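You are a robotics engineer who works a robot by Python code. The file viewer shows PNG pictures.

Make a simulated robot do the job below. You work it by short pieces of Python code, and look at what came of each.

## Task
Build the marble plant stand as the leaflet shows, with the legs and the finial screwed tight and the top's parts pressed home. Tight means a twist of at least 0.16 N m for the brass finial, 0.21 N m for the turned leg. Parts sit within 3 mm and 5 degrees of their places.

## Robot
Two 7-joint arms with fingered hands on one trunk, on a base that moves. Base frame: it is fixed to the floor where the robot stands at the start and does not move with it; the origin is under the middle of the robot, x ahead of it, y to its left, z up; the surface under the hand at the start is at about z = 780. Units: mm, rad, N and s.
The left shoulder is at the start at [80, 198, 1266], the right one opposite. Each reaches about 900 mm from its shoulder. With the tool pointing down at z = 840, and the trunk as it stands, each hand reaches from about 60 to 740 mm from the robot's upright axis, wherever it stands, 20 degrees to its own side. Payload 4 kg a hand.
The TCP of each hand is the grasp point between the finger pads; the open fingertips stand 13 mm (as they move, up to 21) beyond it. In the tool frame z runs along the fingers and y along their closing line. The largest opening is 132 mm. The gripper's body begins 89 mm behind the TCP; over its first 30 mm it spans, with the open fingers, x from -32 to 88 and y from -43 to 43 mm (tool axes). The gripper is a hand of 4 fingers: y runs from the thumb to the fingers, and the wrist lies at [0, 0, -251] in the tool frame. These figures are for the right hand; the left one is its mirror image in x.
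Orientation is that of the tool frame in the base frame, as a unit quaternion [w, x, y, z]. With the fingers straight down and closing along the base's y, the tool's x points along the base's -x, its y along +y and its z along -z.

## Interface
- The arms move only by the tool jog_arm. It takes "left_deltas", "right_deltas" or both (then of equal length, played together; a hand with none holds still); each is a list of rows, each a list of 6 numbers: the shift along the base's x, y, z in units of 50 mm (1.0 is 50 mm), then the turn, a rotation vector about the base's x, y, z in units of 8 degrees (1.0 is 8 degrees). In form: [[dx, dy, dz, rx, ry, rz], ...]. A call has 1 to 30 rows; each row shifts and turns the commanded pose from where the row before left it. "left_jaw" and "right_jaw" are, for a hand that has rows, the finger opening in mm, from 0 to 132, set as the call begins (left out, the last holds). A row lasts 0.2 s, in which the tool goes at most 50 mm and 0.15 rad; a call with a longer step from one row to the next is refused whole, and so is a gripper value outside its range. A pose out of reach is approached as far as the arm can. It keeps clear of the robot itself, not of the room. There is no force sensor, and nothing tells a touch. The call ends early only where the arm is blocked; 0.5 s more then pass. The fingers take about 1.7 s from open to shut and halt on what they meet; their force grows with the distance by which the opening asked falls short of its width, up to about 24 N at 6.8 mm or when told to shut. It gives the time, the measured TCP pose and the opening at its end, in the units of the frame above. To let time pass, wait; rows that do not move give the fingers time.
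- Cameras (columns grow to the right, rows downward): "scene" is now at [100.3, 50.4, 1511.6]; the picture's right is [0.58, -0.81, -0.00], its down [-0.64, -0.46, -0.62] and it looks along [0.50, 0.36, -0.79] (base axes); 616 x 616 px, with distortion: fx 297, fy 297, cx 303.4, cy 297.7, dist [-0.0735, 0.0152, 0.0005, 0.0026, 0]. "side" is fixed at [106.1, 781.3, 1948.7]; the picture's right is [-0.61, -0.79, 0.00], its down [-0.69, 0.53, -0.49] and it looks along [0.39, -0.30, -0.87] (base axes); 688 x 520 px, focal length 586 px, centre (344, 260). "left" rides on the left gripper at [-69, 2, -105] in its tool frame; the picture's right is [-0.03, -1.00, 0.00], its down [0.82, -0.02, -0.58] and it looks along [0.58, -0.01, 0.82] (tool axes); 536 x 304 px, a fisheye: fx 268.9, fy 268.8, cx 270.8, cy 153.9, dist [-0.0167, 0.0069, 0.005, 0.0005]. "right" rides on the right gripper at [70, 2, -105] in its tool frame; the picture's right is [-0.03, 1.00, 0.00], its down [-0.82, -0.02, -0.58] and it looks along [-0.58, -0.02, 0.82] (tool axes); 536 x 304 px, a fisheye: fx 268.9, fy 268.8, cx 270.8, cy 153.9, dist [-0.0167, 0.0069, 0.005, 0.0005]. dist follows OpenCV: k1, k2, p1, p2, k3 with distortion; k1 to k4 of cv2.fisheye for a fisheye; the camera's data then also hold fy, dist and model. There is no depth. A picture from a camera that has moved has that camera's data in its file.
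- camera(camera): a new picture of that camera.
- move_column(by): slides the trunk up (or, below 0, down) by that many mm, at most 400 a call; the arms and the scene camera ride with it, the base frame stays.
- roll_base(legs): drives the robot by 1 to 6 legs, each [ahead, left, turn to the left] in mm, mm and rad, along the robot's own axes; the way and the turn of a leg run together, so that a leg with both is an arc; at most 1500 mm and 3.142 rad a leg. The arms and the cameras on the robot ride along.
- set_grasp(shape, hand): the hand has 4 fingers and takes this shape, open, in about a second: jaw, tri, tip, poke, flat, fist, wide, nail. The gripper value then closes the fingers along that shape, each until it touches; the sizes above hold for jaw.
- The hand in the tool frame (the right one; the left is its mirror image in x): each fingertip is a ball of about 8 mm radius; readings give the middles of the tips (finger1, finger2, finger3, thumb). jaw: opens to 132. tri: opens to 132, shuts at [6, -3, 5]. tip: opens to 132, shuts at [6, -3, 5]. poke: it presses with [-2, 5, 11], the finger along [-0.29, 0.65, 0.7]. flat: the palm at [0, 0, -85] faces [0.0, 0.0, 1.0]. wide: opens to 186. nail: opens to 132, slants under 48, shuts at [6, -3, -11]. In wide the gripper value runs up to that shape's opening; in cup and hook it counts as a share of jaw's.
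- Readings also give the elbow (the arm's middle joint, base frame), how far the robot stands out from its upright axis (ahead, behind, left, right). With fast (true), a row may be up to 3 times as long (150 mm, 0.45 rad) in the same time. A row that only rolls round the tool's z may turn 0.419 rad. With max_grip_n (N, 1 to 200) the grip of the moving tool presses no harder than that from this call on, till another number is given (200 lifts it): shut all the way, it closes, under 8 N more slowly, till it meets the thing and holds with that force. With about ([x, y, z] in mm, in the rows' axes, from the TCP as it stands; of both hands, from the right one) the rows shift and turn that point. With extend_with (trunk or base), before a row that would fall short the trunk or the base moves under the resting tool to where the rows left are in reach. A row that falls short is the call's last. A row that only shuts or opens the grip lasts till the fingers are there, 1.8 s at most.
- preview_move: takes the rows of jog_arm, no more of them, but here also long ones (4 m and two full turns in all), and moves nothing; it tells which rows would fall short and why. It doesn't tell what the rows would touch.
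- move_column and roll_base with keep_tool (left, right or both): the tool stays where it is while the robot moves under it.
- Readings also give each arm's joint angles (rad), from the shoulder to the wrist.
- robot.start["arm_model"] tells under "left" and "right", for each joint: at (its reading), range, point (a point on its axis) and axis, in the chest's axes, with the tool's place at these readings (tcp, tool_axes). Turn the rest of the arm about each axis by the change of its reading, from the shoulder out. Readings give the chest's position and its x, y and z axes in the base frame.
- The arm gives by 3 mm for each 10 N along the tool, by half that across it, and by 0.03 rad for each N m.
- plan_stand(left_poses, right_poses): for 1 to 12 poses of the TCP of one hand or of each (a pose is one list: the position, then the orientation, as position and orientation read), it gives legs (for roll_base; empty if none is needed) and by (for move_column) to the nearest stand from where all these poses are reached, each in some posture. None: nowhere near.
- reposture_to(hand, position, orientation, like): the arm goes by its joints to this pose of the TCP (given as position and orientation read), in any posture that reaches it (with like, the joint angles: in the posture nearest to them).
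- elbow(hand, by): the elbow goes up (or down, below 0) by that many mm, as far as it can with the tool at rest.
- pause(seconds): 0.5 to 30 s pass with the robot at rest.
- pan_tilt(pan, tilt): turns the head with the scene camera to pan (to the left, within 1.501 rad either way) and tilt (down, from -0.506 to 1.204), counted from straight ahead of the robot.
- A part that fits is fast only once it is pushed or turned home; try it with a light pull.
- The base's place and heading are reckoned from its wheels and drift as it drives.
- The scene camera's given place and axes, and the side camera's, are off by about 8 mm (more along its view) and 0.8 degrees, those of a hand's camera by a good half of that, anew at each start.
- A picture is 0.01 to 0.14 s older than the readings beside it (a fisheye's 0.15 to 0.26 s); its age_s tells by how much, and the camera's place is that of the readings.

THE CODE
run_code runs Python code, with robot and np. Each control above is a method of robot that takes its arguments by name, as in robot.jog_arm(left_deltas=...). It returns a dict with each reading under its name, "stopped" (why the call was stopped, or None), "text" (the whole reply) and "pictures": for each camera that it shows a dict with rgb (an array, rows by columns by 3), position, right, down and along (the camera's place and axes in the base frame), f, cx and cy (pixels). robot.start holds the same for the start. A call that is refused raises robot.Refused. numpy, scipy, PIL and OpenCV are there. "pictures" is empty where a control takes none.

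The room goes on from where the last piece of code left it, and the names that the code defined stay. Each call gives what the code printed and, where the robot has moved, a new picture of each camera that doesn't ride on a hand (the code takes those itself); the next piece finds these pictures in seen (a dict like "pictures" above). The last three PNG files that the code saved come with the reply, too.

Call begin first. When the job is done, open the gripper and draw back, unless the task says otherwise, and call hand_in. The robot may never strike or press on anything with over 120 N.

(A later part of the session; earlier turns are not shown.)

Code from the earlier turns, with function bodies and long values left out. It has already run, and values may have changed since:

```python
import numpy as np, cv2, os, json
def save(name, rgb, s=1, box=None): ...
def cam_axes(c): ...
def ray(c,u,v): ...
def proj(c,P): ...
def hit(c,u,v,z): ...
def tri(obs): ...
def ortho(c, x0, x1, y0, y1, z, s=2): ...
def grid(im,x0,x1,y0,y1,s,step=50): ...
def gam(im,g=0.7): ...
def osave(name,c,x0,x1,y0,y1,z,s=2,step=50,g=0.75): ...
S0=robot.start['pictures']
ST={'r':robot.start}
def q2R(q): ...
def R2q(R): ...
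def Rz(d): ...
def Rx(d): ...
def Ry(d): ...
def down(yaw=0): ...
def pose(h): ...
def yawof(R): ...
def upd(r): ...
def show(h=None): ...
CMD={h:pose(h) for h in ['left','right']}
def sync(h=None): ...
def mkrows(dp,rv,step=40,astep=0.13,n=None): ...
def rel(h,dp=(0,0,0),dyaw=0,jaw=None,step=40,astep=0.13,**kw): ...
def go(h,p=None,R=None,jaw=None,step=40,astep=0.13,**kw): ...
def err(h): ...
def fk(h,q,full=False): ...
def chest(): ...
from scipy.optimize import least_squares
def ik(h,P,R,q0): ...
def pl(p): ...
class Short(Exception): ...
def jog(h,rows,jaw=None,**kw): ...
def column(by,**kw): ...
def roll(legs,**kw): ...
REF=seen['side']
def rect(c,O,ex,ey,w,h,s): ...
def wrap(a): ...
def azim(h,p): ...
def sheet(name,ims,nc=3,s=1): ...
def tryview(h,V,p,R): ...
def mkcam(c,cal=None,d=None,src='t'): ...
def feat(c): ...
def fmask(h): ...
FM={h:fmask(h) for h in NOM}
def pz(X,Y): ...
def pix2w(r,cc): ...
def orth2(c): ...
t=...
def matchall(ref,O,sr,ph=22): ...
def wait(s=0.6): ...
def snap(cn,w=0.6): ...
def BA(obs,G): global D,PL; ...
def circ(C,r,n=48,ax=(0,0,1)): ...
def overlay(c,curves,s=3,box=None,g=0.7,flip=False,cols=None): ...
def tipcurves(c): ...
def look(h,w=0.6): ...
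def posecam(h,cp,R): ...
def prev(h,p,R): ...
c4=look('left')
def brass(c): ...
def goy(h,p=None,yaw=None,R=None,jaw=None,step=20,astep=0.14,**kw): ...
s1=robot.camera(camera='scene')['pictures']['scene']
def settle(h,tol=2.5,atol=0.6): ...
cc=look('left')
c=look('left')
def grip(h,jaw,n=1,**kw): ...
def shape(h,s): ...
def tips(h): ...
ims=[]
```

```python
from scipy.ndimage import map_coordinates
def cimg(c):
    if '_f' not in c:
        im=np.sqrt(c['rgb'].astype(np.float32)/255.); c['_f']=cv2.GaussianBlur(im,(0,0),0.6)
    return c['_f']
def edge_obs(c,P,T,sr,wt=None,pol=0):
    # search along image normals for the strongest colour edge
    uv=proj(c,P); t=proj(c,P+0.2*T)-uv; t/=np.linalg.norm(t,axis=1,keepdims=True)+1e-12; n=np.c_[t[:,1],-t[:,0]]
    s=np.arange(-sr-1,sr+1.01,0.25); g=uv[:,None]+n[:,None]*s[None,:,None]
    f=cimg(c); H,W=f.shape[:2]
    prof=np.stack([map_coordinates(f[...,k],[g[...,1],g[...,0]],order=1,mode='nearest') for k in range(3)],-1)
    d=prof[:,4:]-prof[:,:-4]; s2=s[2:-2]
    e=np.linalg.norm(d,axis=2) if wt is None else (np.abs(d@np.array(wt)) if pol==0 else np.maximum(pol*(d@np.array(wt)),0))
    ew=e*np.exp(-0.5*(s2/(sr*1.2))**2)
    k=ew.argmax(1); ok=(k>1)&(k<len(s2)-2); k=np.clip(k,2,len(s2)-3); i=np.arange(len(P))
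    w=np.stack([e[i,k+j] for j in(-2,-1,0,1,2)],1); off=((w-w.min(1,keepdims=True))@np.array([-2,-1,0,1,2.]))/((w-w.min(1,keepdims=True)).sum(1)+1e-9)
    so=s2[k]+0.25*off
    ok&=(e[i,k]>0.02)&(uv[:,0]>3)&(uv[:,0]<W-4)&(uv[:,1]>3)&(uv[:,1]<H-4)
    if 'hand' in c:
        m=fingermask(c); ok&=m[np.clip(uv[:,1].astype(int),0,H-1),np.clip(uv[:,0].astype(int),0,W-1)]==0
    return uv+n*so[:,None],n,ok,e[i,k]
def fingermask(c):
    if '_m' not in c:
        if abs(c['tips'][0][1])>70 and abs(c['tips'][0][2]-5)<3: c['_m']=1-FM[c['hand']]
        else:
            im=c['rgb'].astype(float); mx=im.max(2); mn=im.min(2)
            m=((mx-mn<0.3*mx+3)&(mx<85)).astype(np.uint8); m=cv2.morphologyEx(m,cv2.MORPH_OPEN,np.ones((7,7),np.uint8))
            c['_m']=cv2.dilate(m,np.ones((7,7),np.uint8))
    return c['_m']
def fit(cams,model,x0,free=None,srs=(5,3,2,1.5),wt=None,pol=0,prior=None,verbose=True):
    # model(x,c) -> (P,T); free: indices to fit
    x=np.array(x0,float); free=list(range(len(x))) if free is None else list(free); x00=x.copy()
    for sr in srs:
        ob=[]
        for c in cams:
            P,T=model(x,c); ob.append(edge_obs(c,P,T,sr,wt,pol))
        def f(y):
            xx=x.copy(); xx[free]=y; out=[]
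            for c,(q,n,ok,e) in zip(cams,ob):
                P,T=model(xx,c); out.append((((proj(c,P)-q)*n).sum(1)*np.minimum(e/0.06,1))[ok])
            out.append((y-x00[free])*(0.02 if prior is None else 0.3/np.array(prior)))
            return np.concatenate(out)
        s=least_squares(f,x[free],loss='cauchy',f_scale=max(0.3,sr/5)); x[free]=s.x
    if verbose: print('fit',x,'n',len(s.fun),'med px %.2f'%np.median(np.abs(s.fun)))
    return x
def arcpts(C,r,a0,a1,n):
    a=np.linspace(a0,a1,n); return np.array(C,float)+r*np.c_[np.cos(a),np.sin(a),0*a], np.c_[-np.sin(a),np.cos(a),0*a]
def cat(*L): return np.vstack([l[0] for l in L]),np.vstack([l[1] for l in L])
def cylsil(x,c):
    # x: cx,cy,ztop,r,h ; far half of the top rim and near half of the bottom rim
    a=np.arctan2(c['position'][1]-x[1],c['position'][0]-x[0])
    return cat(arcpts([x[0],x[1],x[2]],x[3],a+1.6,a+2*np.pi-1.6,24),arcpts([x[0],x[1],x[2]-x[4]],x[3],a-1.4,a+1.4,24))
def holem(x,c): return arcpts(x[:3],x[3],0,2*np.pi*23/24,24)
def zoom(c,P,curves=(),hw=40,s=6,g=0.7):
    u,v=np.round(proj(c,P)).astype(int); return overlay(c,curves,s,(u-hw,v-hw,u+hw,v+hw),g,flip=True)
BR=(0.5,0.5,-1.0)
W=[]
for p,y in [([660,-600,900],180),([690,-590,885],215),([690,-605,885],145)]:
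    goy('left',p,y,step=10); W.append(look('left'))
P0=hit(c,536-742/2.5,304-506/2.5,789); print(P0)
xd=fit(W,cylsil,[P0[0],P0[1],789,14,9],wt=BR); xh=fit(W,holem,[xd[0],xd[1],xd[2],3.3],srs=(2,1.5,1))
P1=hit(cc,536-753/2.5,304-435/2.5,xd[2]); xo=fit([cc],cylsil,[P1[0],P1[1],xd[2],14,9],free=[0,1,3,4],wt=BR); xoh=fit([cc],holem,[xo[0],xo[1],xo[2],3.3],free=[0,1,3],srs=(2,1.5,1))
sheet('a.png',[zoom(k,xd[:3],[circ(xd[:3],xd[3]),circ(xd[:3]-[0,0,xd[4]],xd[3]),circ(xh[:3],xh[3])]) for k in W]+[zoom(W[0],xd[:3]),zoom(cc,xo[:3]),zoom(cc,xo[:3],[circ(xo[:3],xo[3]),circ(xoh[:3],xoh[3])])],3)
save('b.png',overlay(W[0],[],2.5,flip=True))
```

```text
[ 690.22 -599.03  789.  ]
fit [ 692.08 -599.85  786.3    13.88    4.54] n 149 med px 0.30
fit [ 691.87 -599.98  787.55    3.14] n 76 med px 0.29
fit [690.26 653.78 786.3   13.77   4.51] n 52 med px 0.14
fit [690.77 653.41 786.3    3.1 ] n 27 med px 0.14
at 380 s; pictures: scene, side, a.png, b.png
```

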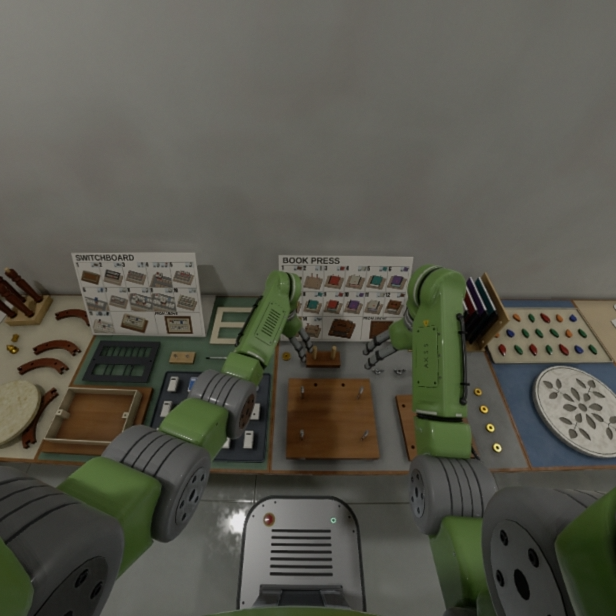

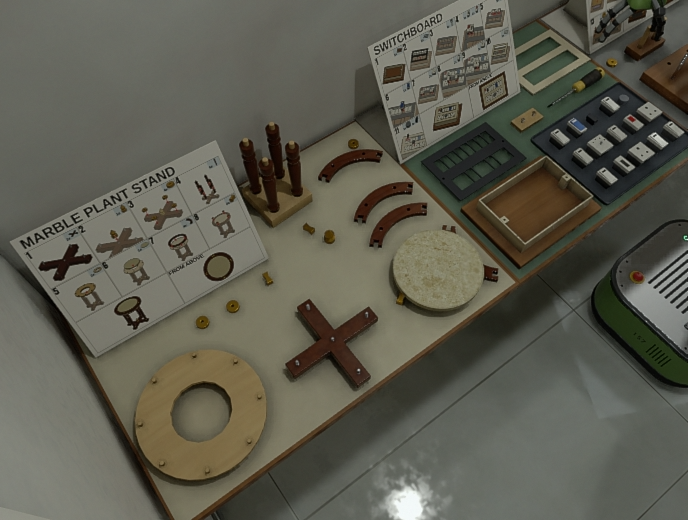

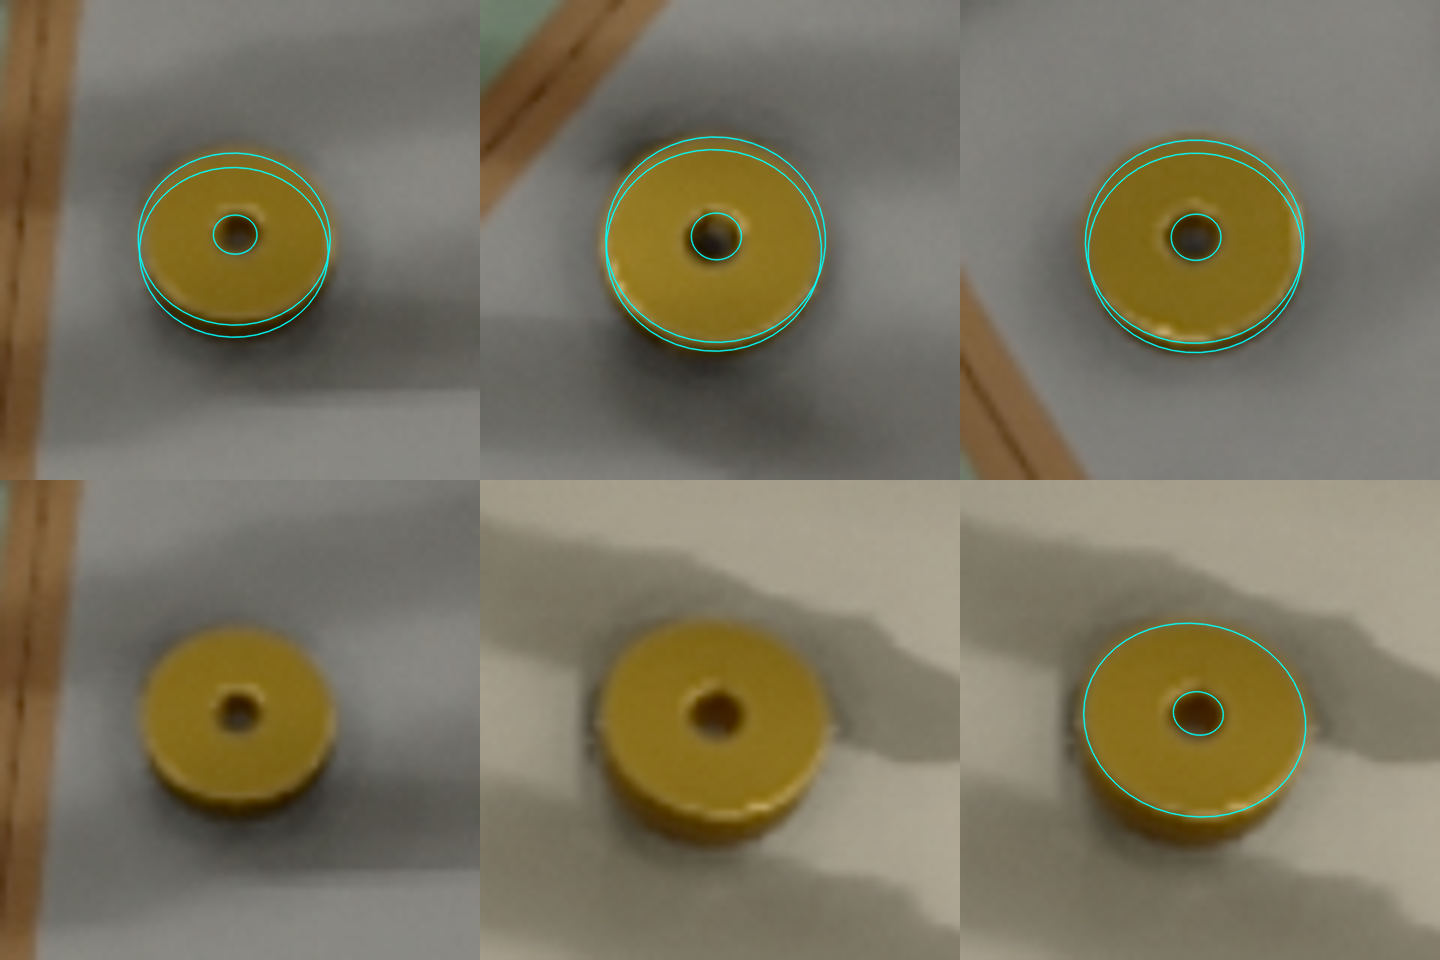

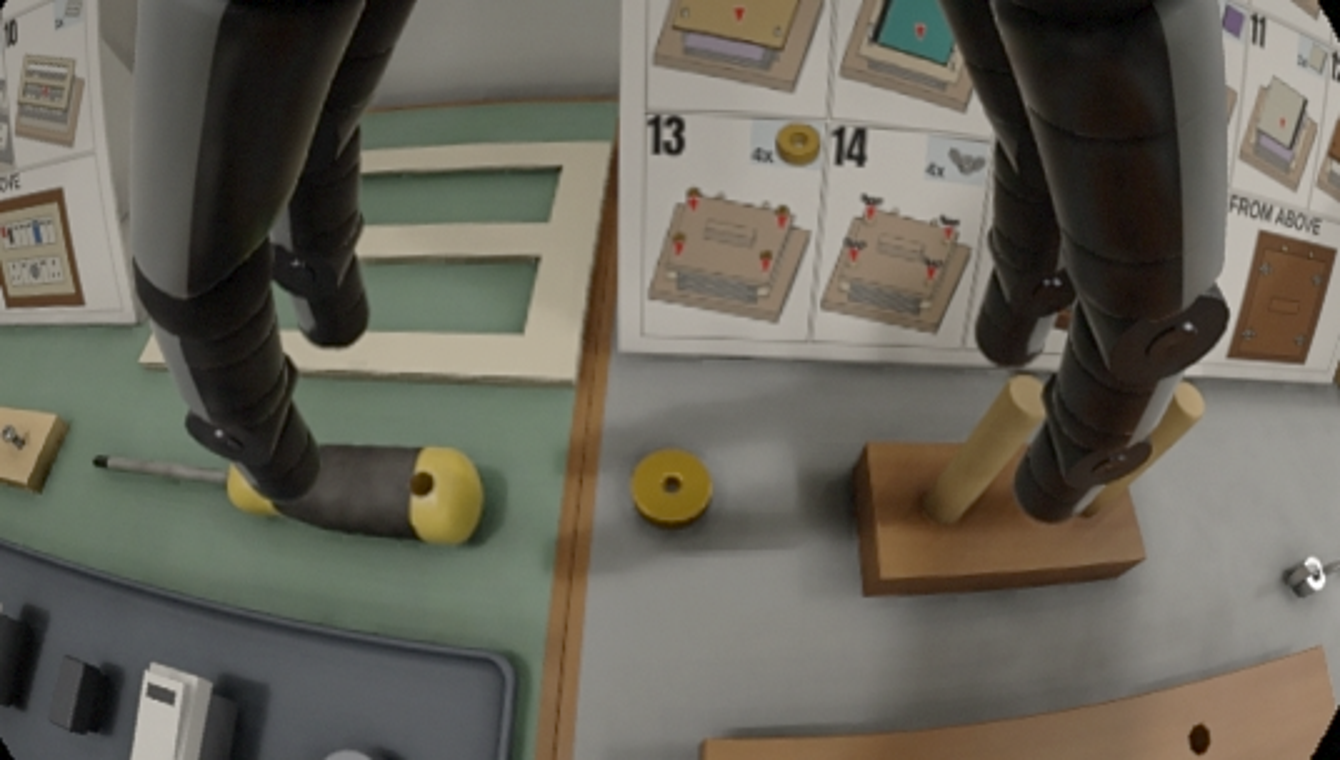

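```python
def true(h,c=None):
    # best estimate of the TCP pose from a fresh camera record and the reading
    c=c or look(h); return c['kp'],c['kR']
def totool(c,P): return (np.array(P,float)-c['kp'])@c['kR']
goy('left',[692,-600,890],180,jaw=36,step=10); wait(1.0)
goy('left',[692,-600,825],180,step=8)
c=look('left'); print(c['kp'],err('left'))
x=fit([c],holem,[692,-600,787.6,3.15],free=[0,1],srs=(4,2,1.5,1))
save('a.png',overlay(c,[circ([x[0],x[1],788],14),circ(x[:3],3.15)],2.5,flip=True))
```

```text
[ 691.74 -602.25  826.24] [ 0.   -2.3   1.4  -0.23 -0.23 -0.11]
fit [ 692.48 -600.88  787.6     3.15] n 26 med px 0.20
at 386 s; pictures: scene, side, a.png
```

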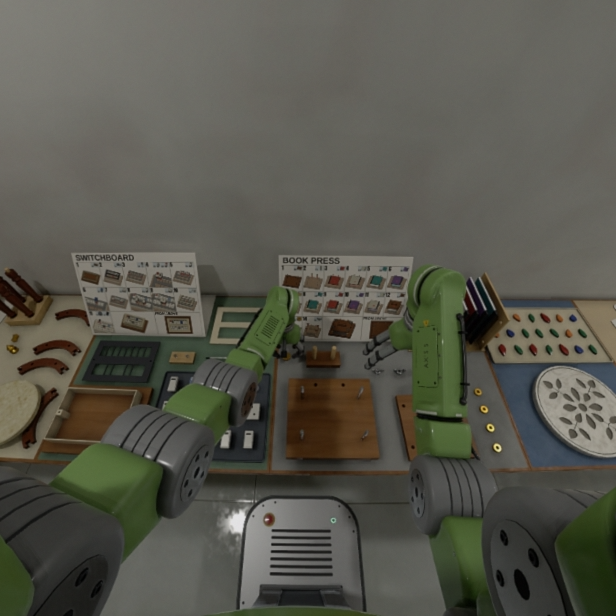

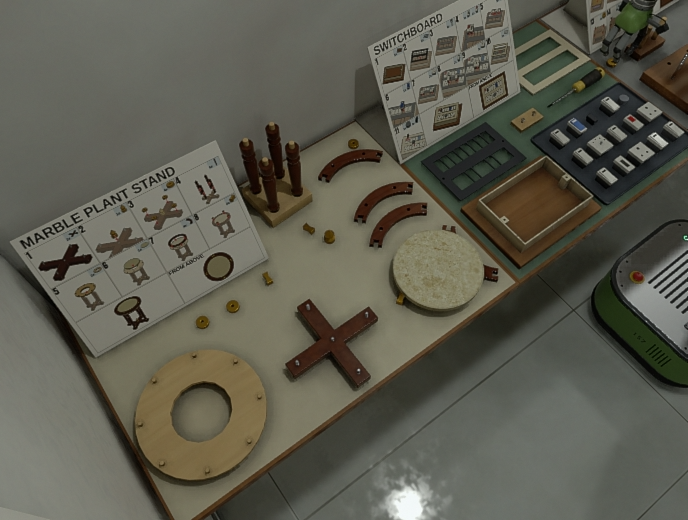

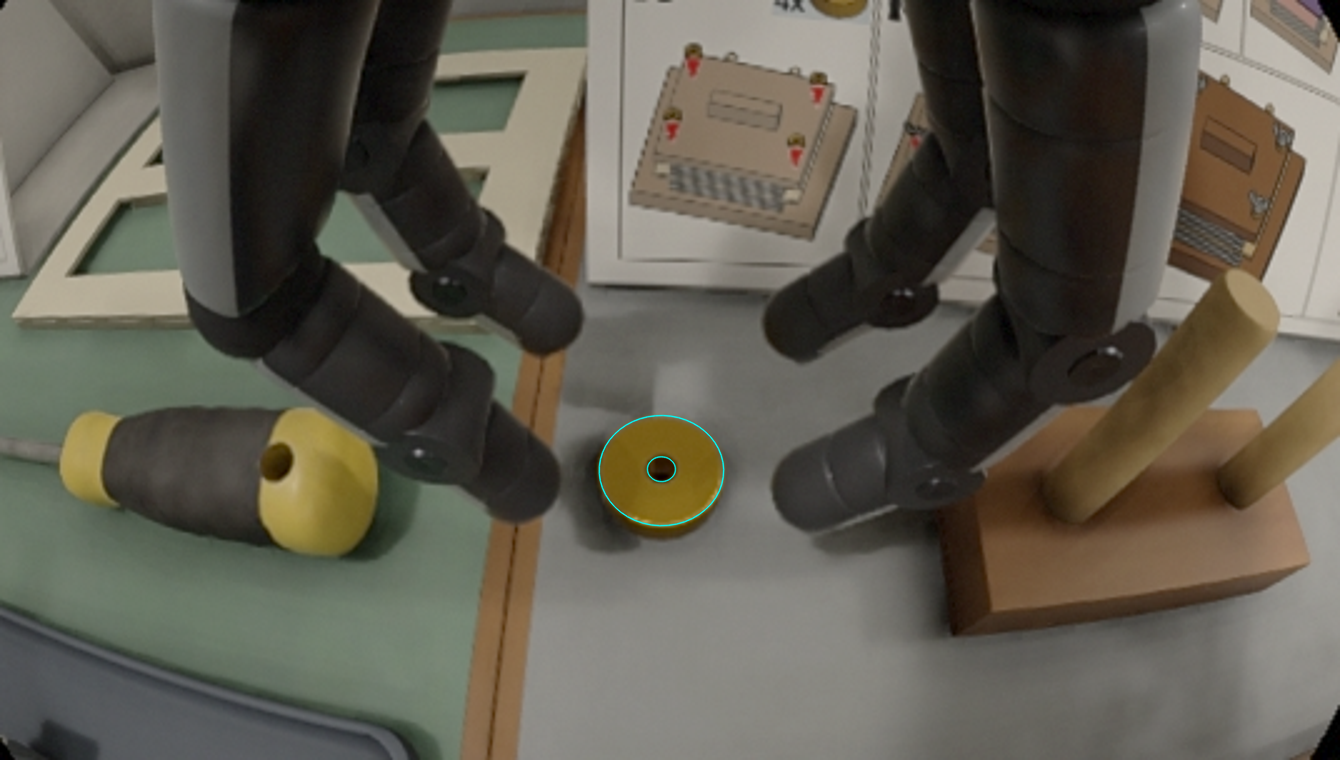

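```python
def uf(u,v,s=2.5): return 536-u/s-0.5+0.0, 304-v/s-0.5
print('peg top',tri([(c,*uf(1245,302)),(W[0],*uf(1025,398))]),'peg base',tri([(c,*uf(1072,495)),(W[0],*uf(945,505))]))
print('handle end',tri([(c,*uf(377,485)),(W[0],*uf(483,497))]))
# knuckles of the near finger pair, in the tool frame (their discs lie at about x=-27)
def toolhit(c,u,v,xt):
    d=ray(c,u,v)@c['kR']; o=totool(c,c['position']); return o+d*(xt-o[0])/d[0]
print(toolhit(c,*uf(1100,362),-28),toolhit(c,*uf(938,487),-27),toolhit(c,*uf(425,462),-27),toolhit(c,*uf(1160,320),-20))
```

```text
peg top (array([ 676.71, -689.45,  869.13]), [0.2063992990102766, 0.2063992990103384]) peg base (array([ 676.22, -690.54,  805.78]), [0.055061708783851415, 0.05506170878379246])
handle end (array([ 683.22, -535.51,  790.08]), [0.2778096869696631, 0.2778096869696512])
[-28.    49.93 -43.38] [-27.    40.8   -9.82] [-27.   -34.77 -14.09] [-20.    64.72 -42.67]
at 386 s; pictures: none, as the robot has not moved
```

```python
d=np.r_[x[:2]-c['kp'][:2],797-c['kp'][2]]; rel('left',d,step=5)
for i in range(3):
    c=look('left'); print(c['kp'],err('left'),tips('left')[:,2])
    rel('left',[0,0,-1.5])
c=look('left'); print(c['kp'],err('left'),tips('left')[:,2])
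x=fit([c],holem,[692,-600,787.6,3.15],free=[0,1],srs=(4,2,1.5,1)); print(totool(c,x[:3]))
save('a.png',overlay(c,[circ([x[0],x[1],788],14),circ(x[:3],3.15)],2.5,flip=True))
```

```text
[ 691.97 -600.44  796.08] [-0.94 -2.47 -0.46 -0.23 -0.11 -0.11] [4.9 4.7 6.4 5.5]
[ 691.89 -601.24  794.33] [-1.04 -2.97 -0.26 -0.23 -0.23 -0.11] [4.9 4.7 6.4 5.5]
[ 691.64 -600.28  794.34] [-1.54 -1.77  1.14 -0.23 -0.23 -0.11] [4.9 4.7 4.8 5.5]
[ 691.28 -600.45  794.14] [-1.44 -1.67  2.64 -0.11 -0.34 -0.11] [4.9 4.7 4.8 5.5]
fit [ 691.65 -601.07  787.6     3.15] n 26 med px 0.17
[0.33 0.61 6.54]
at 392 s; pictures: scene, side, a.png
```

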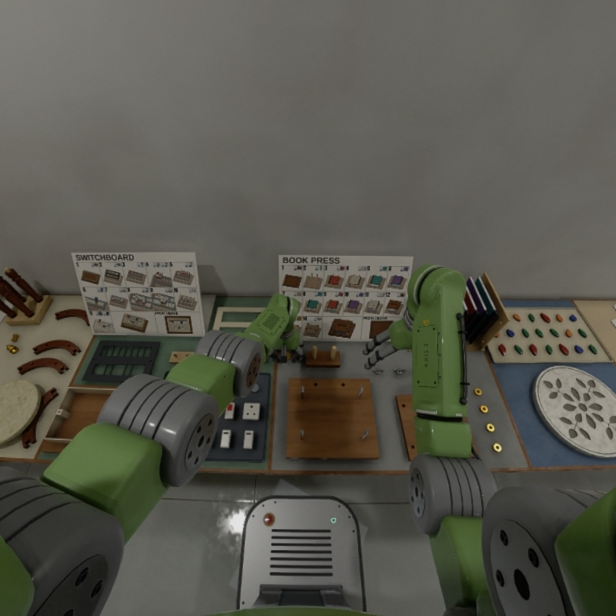

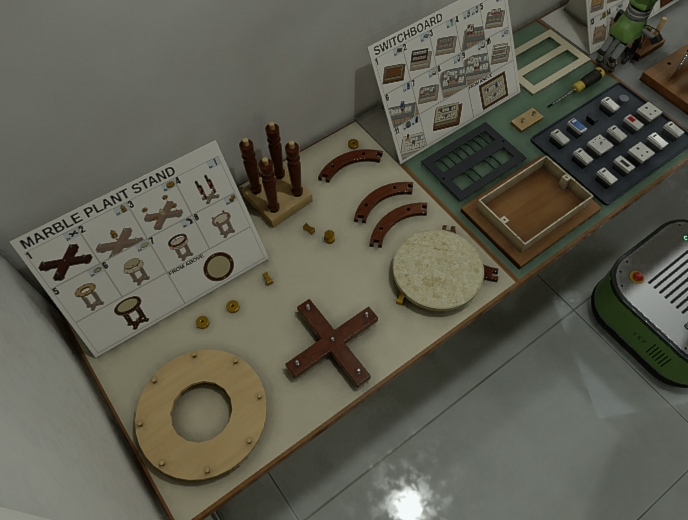

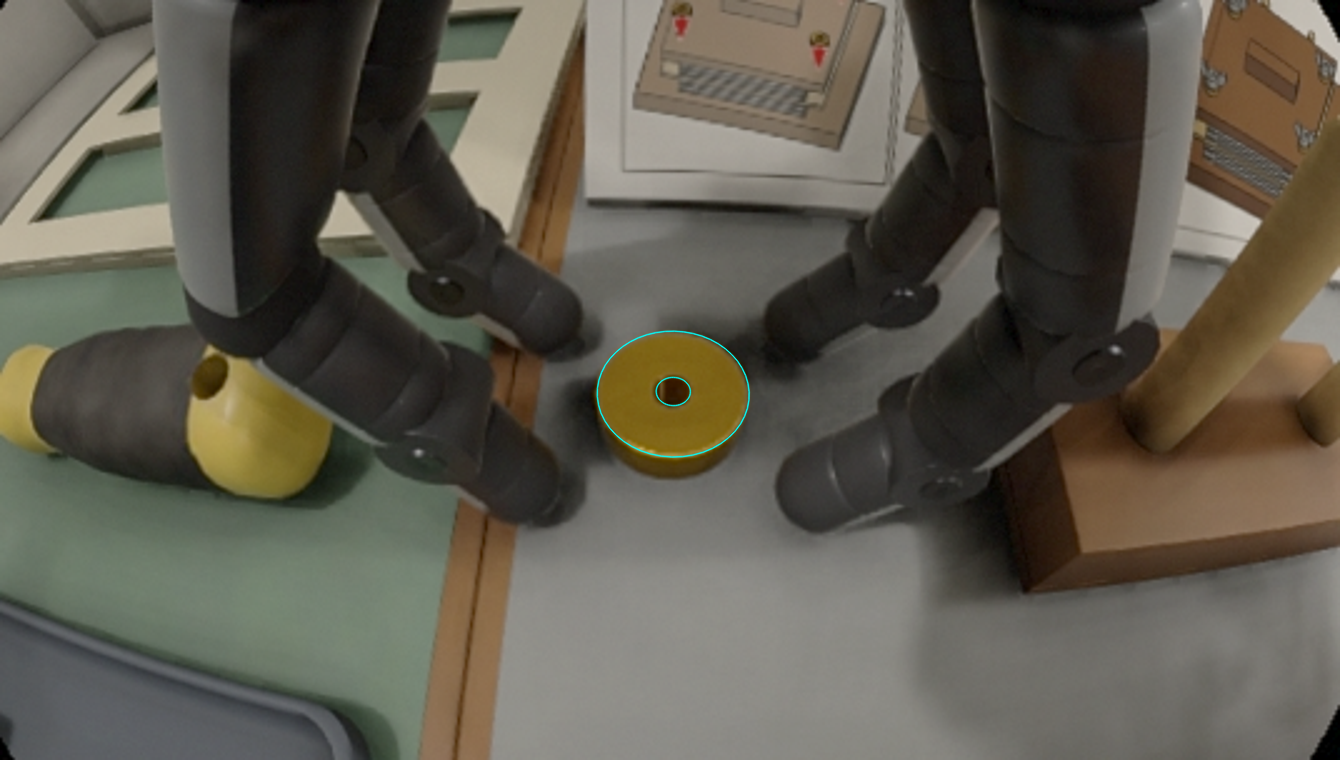

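```python
rel('left',[0,0,2.6]); 
r=grip('left',0,max_grip_n=7); wait(0.8); print(ST['r']['left_width'],tips('left'),err('left'))
c=look('left'); im1=zoom(c,c['kp'],hw=80,s=4)
rel('left',[0,0,16],step=4)
c=look('left'); print(ST['r']['left_width'],tips('left'),err('left')); im2=zoom(c,c['kp'],hw=80,s=4)
sheet('a.png',[im1,im2],2)
```

```text
0.1 [[-18.    5.7   4.1]
 [ 18.    5.9   3.5]
 [ 18.5  -5.3   4.2]
 [-19.1  -6.8   4.3]] [-1.34 -0.27 -0.36 -0.23 -0.23 -0.11]
0.1 [[-18.    5.7   4.1]
 [ 18.    5.9   3.5]
 [ 18.5  -5.3   4.2]
 [-19.1  -6.8   4.3]] [-0.94 -1.17  1.44 -0.23 -0.11 -0.11]
at 398 s; pictures: scene, side, a.png
```

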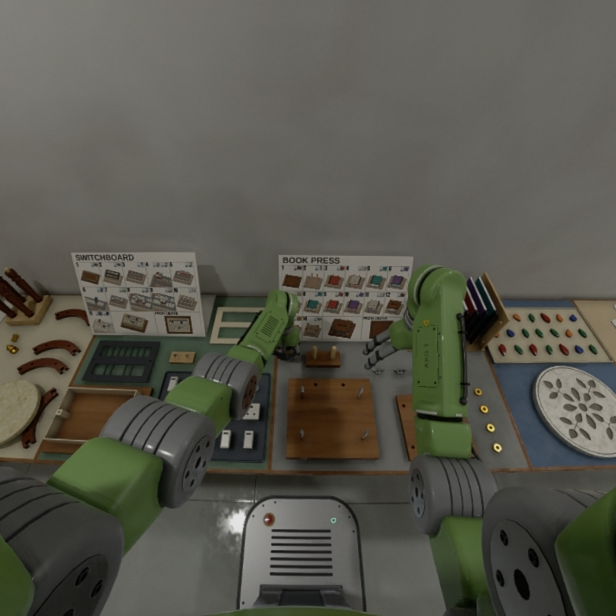

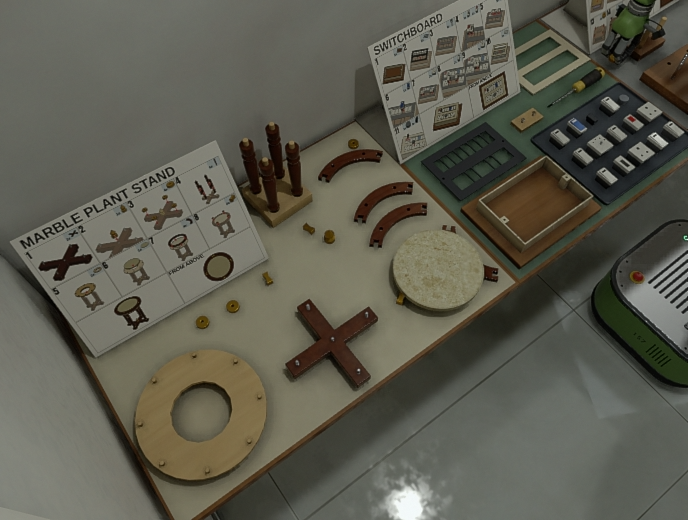

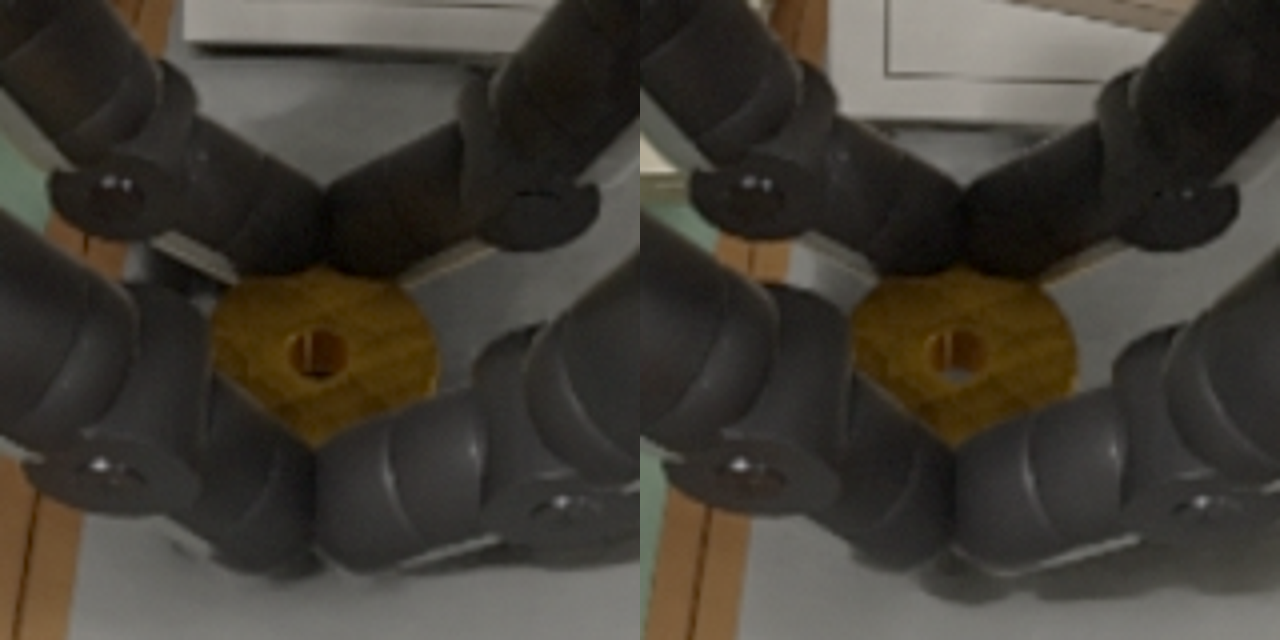

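```python
def inhand_hole(c,z0=7.0,xy=(0,0),r=3.15,free=(0,1)):
    # fit the collar's hole in the tool frame (top face z0 beyond the TCP)
    def m(x,c):
        P,T=arcpts(x[:3],x[3],0,2*np.pi*23/24,24); return P@c['kR'].T+c['kp'],T@c['kR'].T
    c['_m']=np.zeros(c['rgb'].shape[:2],np.uint8)
    return fit([c],m,[xy[0],xy[1],z0,r],free=list(free),srs=(4,2,1.5,1))
inhand_hole(c)
for i in range(2):
    wait(6); c=look('left'); inhand_hole(c)
sheet('a.png',[im2,zoom(c,c['kp'],hw=80,s=4)],2)
```

```text
fit [0.16 0.38 7.   3.15] n 26 med px 0.19
fit [0.26 0.46 7.   3.15] n 26 med px 0.26
fit [0.29 0.54 7.   3.15] n 25 med px 0.20
at 411 s; pictures: scene, side, a.png
```

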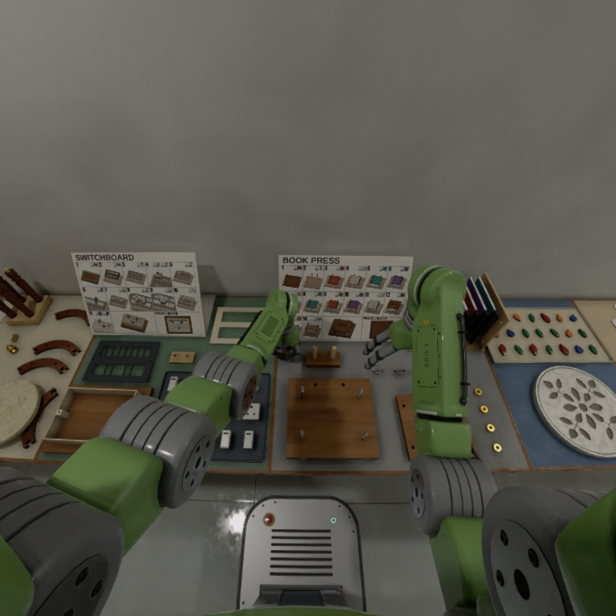

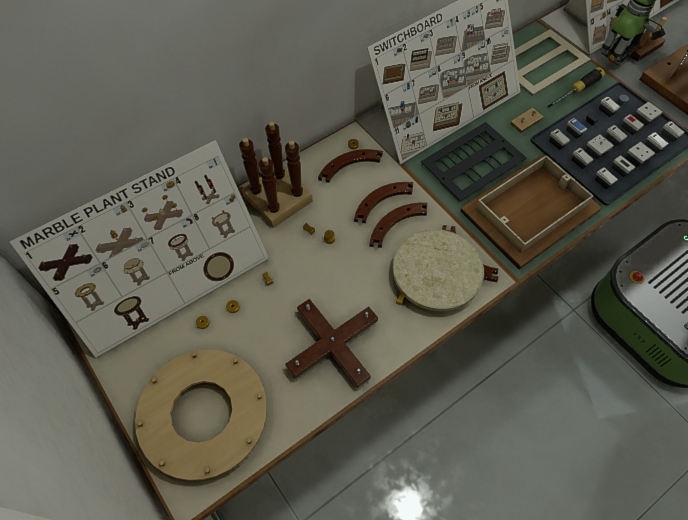

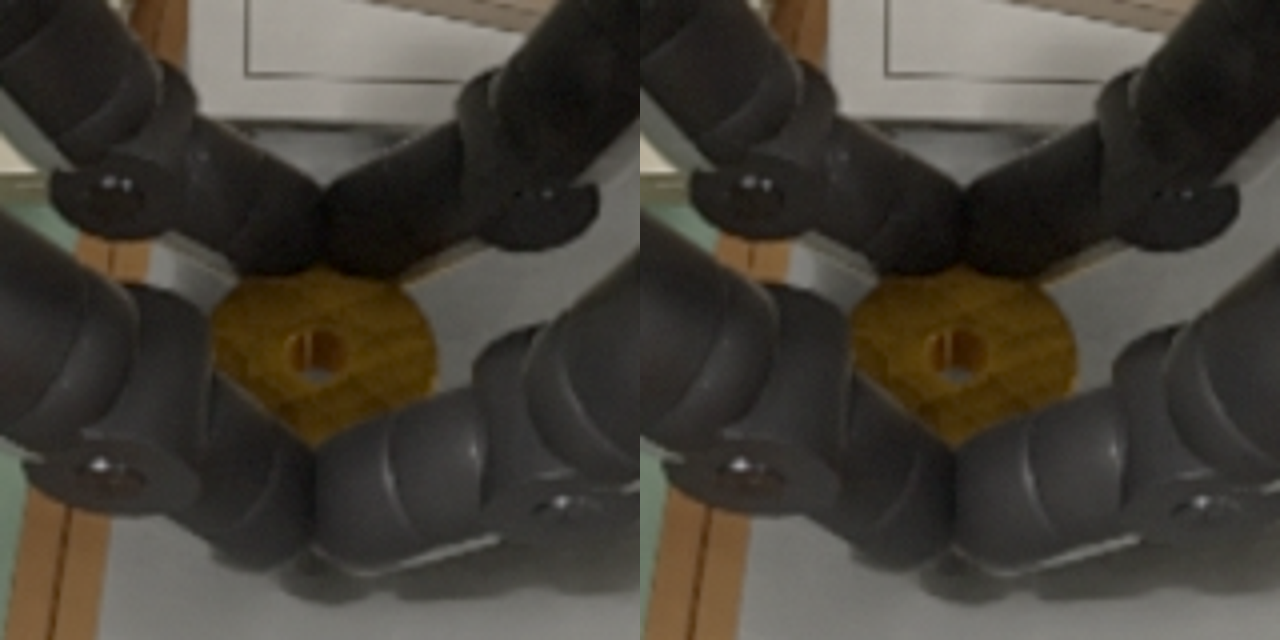

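```python
rel('left',[0,0,-16],step=4); grip('left',16); rel('left',[0,0,-1.8]); grip('left',0,max_grip_n=7); wait(0.6); print(ST['r']['left_width'],tips('left'),err('left'))
grip('left',0,max_grip_n=12)
rel('left',[0,0,14],step=4); c=look('left'); inhand_hole(c); im1=zoom(c,c['kp'],hw=80,s=4)
jog('left',[[0,0,.16,0,0,0],[0,0,-.16,0,0,0],[.16,0,0,0,0,0],[-.16,0,0,0,0,0]]*3)
c=look('left'); inhand_hole(c); print(ST['r']['left_width'],tips('left'))
sheet('a.png',[im1,zoom(c,c['kp'],hw=80,s=4)],2)
```

```text
0.0 [[-17.6   8.2   4.6]
 [ 18.3   8.    6.6]
 [ 18.2  -6.7   6.1]
 [-19.   -4.6   6.2]] [-1.34 -1.87  3.14 -0.23 -0.23 -0.11]
fit [-1.59 -0.02  7.    3.15] n 21 med px 0.23
fit [-1.01 -0.64  7.    3.15] n 20 med px 0.26
0.0 [[-17.4   6.2   5.2]
 [ 17.7   0.7   3.4]
 [ 18.2  -6.7   6.1]
 [-19.5   0.2   2.9]]
at 425 s; pictures: scene, side, a.png
```

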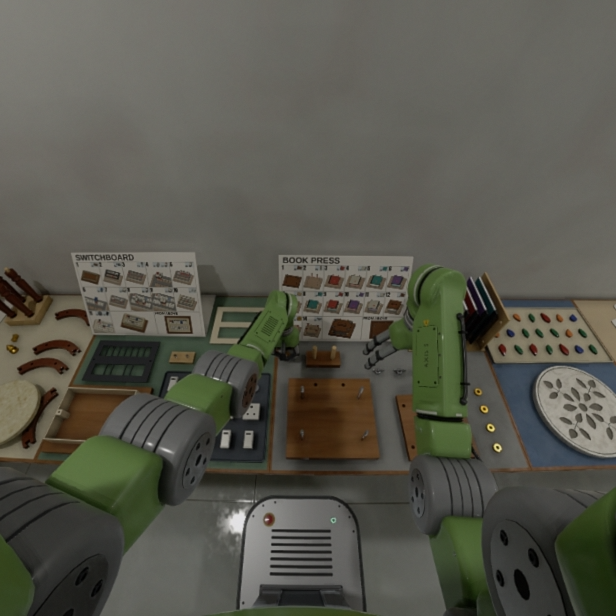

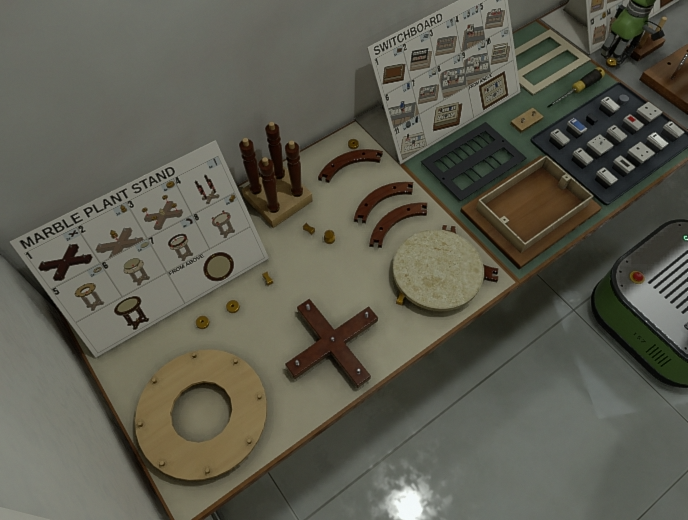

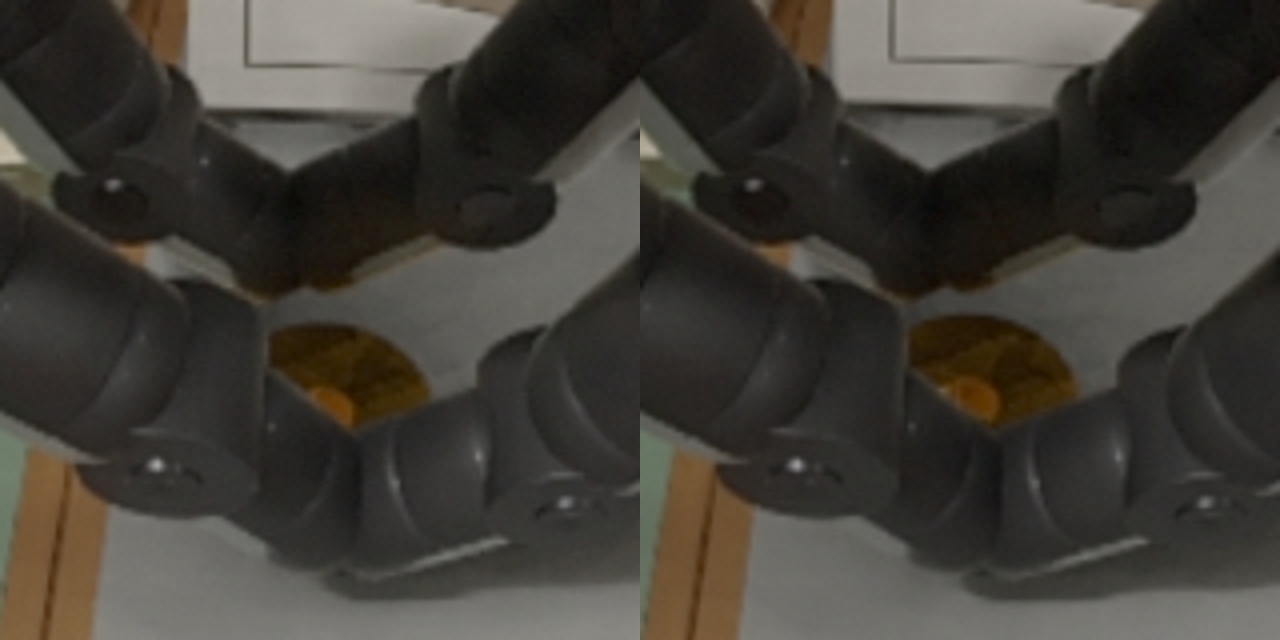

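```python
rel('left',[0,0,10],jaw=40,step=5,max_grip_n=200); wait(0.8)
rel('left',[0,0,90],step=10); shape('left','nail'); grip('left',40); wait(0.5); print(tips('left'))
goy('left',[710,-600,830],180,step=10)
c=look('left'); x=fit([c],holem,[692,-600,787.6,3.15],free=[0,1],srs=(5,3,2,1.5,1)); print(c['kp'],totool(c,x[:3]))
save('a.png',overlay(c,[circ([x[0],x[1],788],14),circ(x[:3],3.15)],2.5,flip=True))
```

```text
[[-17.8  28.1 -11.3]
 [ 17.8  28.3 -10.8]
 [ 17.6 -28.1 -11.4]
 [-17.5 -27.6 -10.1]]
fit [ 693.81 -600.4   787.6     3.15] n 26 med px 0.29
[ 710.32 -600.58  830.06] [-16.56  -0.26  42.44]
at 437 s; pictures: scene, side, a.png
```

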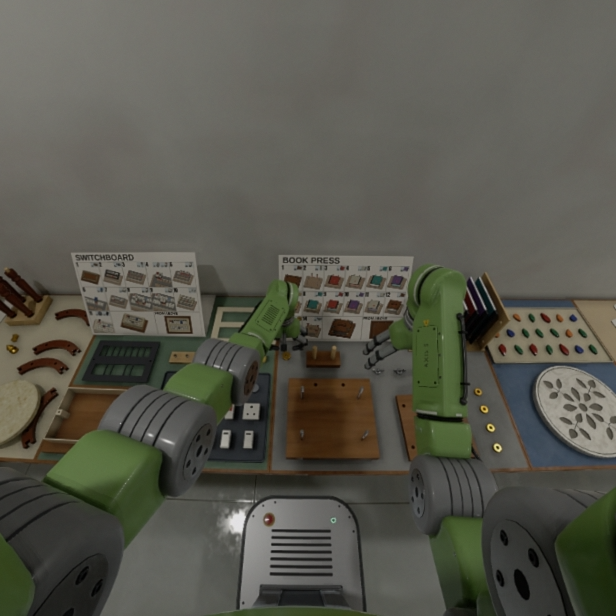

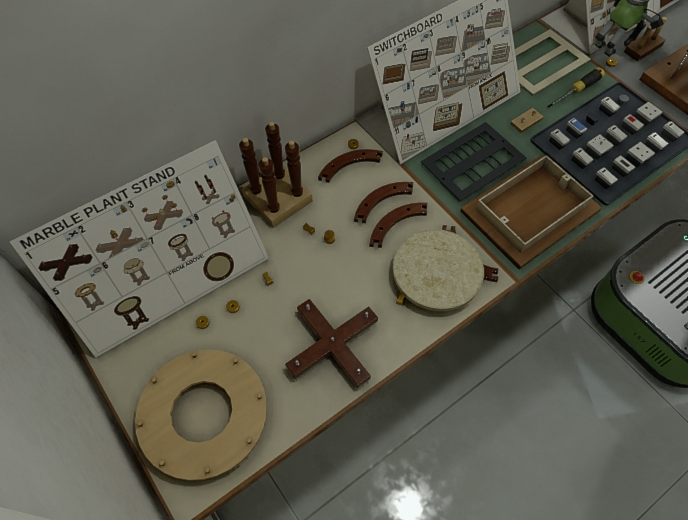

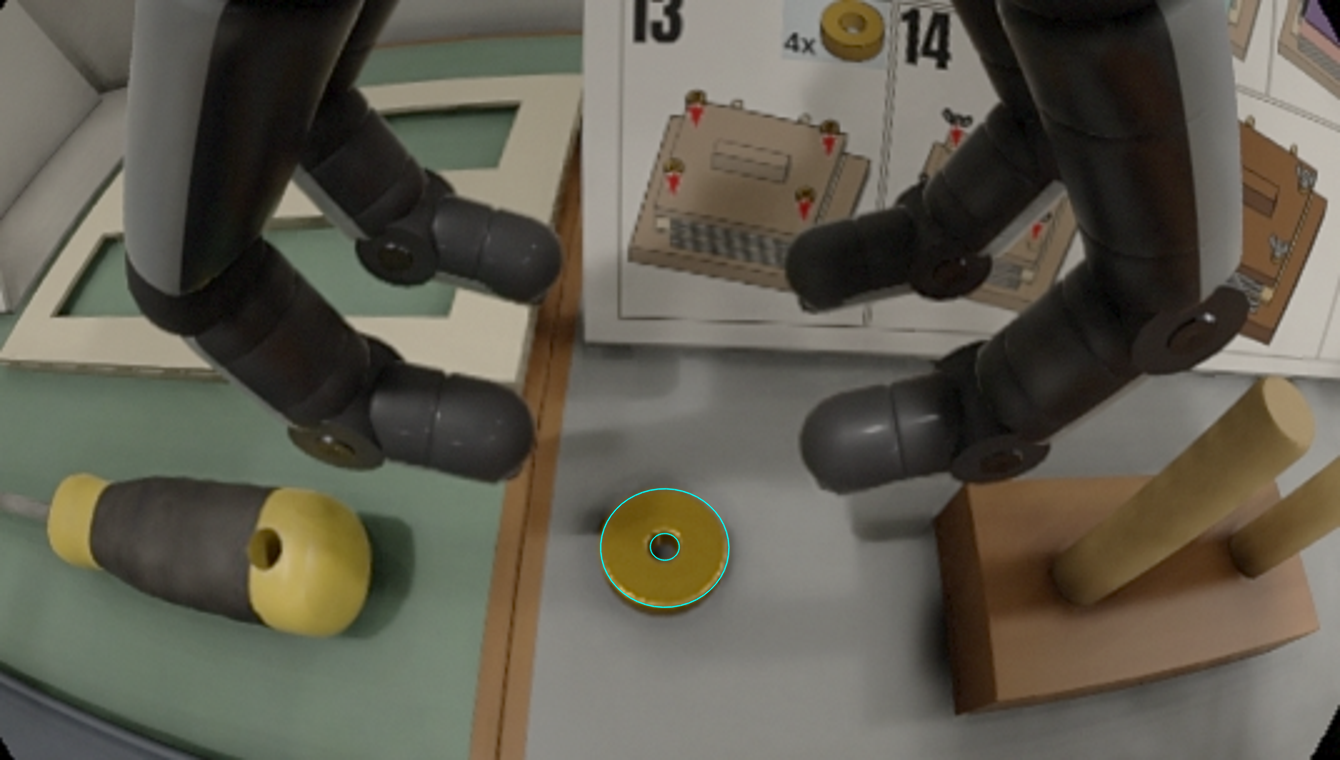

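```python
rel('left',[0,0,85],step=10); shape('left','jaw'); grip('left',38); wait(0.5)
goy('left',[711.5,-600,815],180,step=8)
c=look('left'); x=fit([c],holem,[693.8,-600.4,787.6,3.15],free=[0,1],srs=(5,3,2,1.5,1)); t=totool(c,x[:3]); print(c['kp'],t)
d=c['kR']@np.array([t[0]+18,t[1],0]); d[2]=793.3-c['kp'][2]; rel('left',d,step=4)
c=look('left'); x=fit([c],holem,x,free=[0,1],srs=(3,2,1.5,1)); print(c['kp'],totool(c,x[:3]),err('left')); im0=zoom(c,x[:3],hw=80,s=3)
grip('left',0,max_grip_n=7); wait(0.6); print(ST['r']['left_width'],tips('left'),err('left'))
rel('left',[0,0,12],step=4); c=look('left'); inhand_hole(c,xy=(-18,0)); im1=zoom(c,c['kp']+c['kR']@[-18,0,7],hw=80,s=3)
jog('left',[[0,0,.16,0,0,0],[0,0,-.16,0,0,0],[.16,0,0,0,0,0],[-.16,0,0,0,0,0]]*3)
c=look('left'); inhand_hole(c,xy=(-18,0)); print(ST['r']['left_width'],tips('left'))
sheet('a.png',[im0,im1,zoom(c,c['kp']+c['kR']@[-18,0,7],hw=80,s=3)],3)
```

```text
NOTE: ['left hand out of reach, approached as far as the arm can: row 13 (row 13: the arm is stretched; short by 6.0 mm and 0.0 rad)']
Traceback (most recent call last):
  File "code43", line 3, in <module>
    goy('left',[711.5,-600,815],180,step=8)
    ~~~^^^^^^^^^^^^^^^^^^^^^^^^^^^^^^^^^^^^
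  File "code31", line 4, in goy
    def goy(h,p=None,yaw=None,R=None,jaw=None,step=20,astep=0.14,**kw): return _goy(h,p,yaw,R,jaw,step,astep,**kw)
                                                                               ~~~~^^^^^^^^^^^^^^^^^^^^^^^^^^^^^^^
  File "code13", line 22, in goy
    return jog(h,rows,jaw,**kw)
  File "code6", line 12, in jog
    sync(h); raise Short(str(r.get('stopped'))+str(odd))
             ^^^^^^^^^^^^^^^^^^^^^^^^^^^^^^^^^^^^^^^^^^^
Short: None['left hand out of reach, approached as far as the arm can: row 13 (row 13: the arm is stretched; short by 6.0 mm and 0.0 rad)']
at 447 s; pictures: scene, side
```

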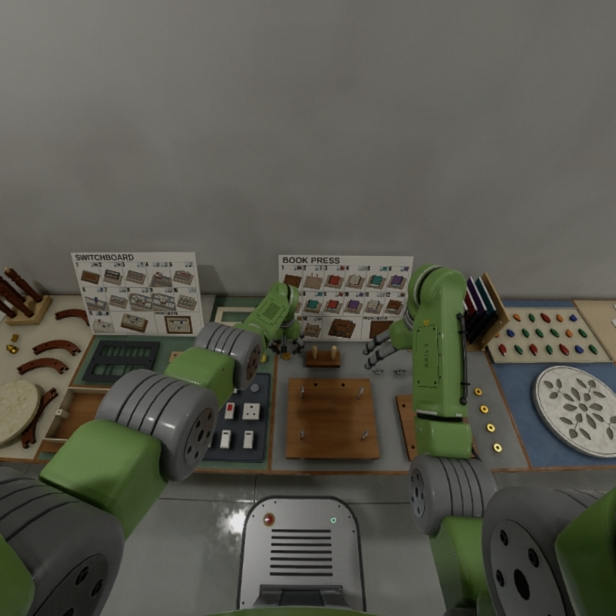

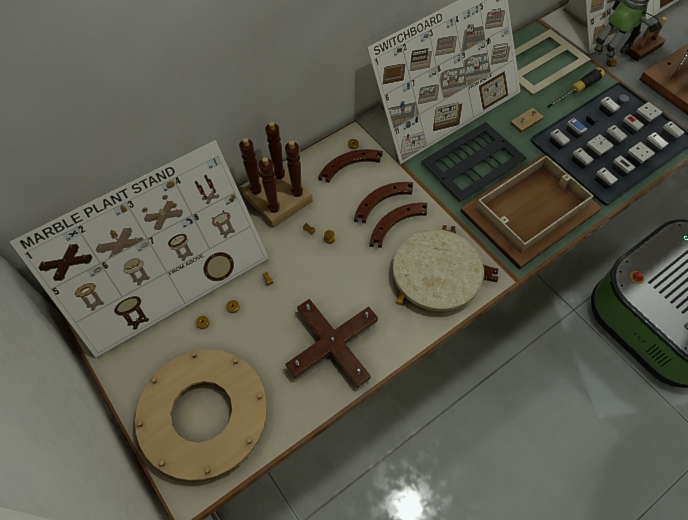

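```python
goy('left',[700,-600,960],180,step=10); column(-70); show()
goy('left',[711.5,-600,850],180,step=10); goy('left',[711.5,-600,815],180,step=6)
c=look('left'); x=fit([c],holem,[693.8,-600.4,787.6,3.15],free=[0,1],srs=(5,3,2,1.5,1)); t=totool(c,x[:3]); print(c['kp'],t)
d=c['kR']@np.array([t[0]+18,t[1],0]); d[2]=793.3-c['kp'][2]; rel('left',d,step=4)
c=look('left'); x=fit([c],holem,x,free=[0,1],srs=(3,2,1.5,1)); print(c['kp'],totool(c,x[:3]),err('left')); im0=zoom(c,x[:3],hw=80,s=3)
assert np.hypot(*(totool(c,x[:3])[:2]-[-18,0]))<2
grip('left',0,max_grip_n=7); wait(0.6); print(ST['r']['left_width'],tips('left'),err('left'))
rel('left',[0,0,12],step=4); c=look('left'); inhand_hole(c,xy=(-18,0)); im1=zoom(c,c['kp']+c['kR']@[-18,0,7],hw=80,s=3)
jog('left',[[0,0,.16,0,0,0],[0,0,-.16,0,0,0],[.16,0,0,0,0,0],[-.16,0,0,0,0,0]]*3)
c=look('left'); inhand_hole(c,xy=(-18,0)); print(ST['r']['left_width'],tips('left'))
sheet('a.png',[im0,im1,zoom(c,c['kp']+c['kR']@[-18,0,7],hw=80,s=3)],3)
```

```text
left [ 699.3 -600.4  891.8] yaw 179.9 z [0.002, 0.004, -1.0] w 38.1 jaw q [-0.28, 0.53, 0.23, 1.02, 2.34, 2.22, 1.06]
right [ 551.6 -881.3  972.3] yaw -0.7 z [0.002, 0.002, -1.0] w 132.0 jaw q [0.09, -0.52, 1.43, 1.07, 2.08, 2.6, 0.42]
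base [102.7, -654.3, -0.001] chest [108.0, -648.9, 1358.7] t 452.6 out [652.0, 275.0, 281.0, 314.0]
fit [ 692.74 -601.22  787.6     3.15] n 26 med px 0.32
[ 711.45 -598.83  814.65] [-18.65   2.36  27.1 ]
fit [ 693.07 -600.98  787.6     3.15] n 26 med px 0.34
[ 710.97 -602.82  794.8 ] [-17.89  -1.86   7.2 ] [-0.04  0.06  0.65 -0.23  0.11  0.11]
20.5 [[-18.3  22.2   4.3]
 [ 18.3   8.7   5.6]
 [ 18.  -10.6   4.9]
 [-19.1 -20.6   5.4]] [ 0.36 -0.34  0.45 -0.23  0.11  0.11]
fit [-18.29  -0.5    7.     3.15] n 15 med px 0.18
fit [-17.56   1.3    7.     3.15] n 14 med px 0.08
0.0 [[-18.    9.4   3. ]
 [ 17.7   5.3   5.8]
 [ 17.7  -5.6   5.6]
 [-19.   -2.8   2.8]]
at 466 s; pictures: scene, side, a.png
```

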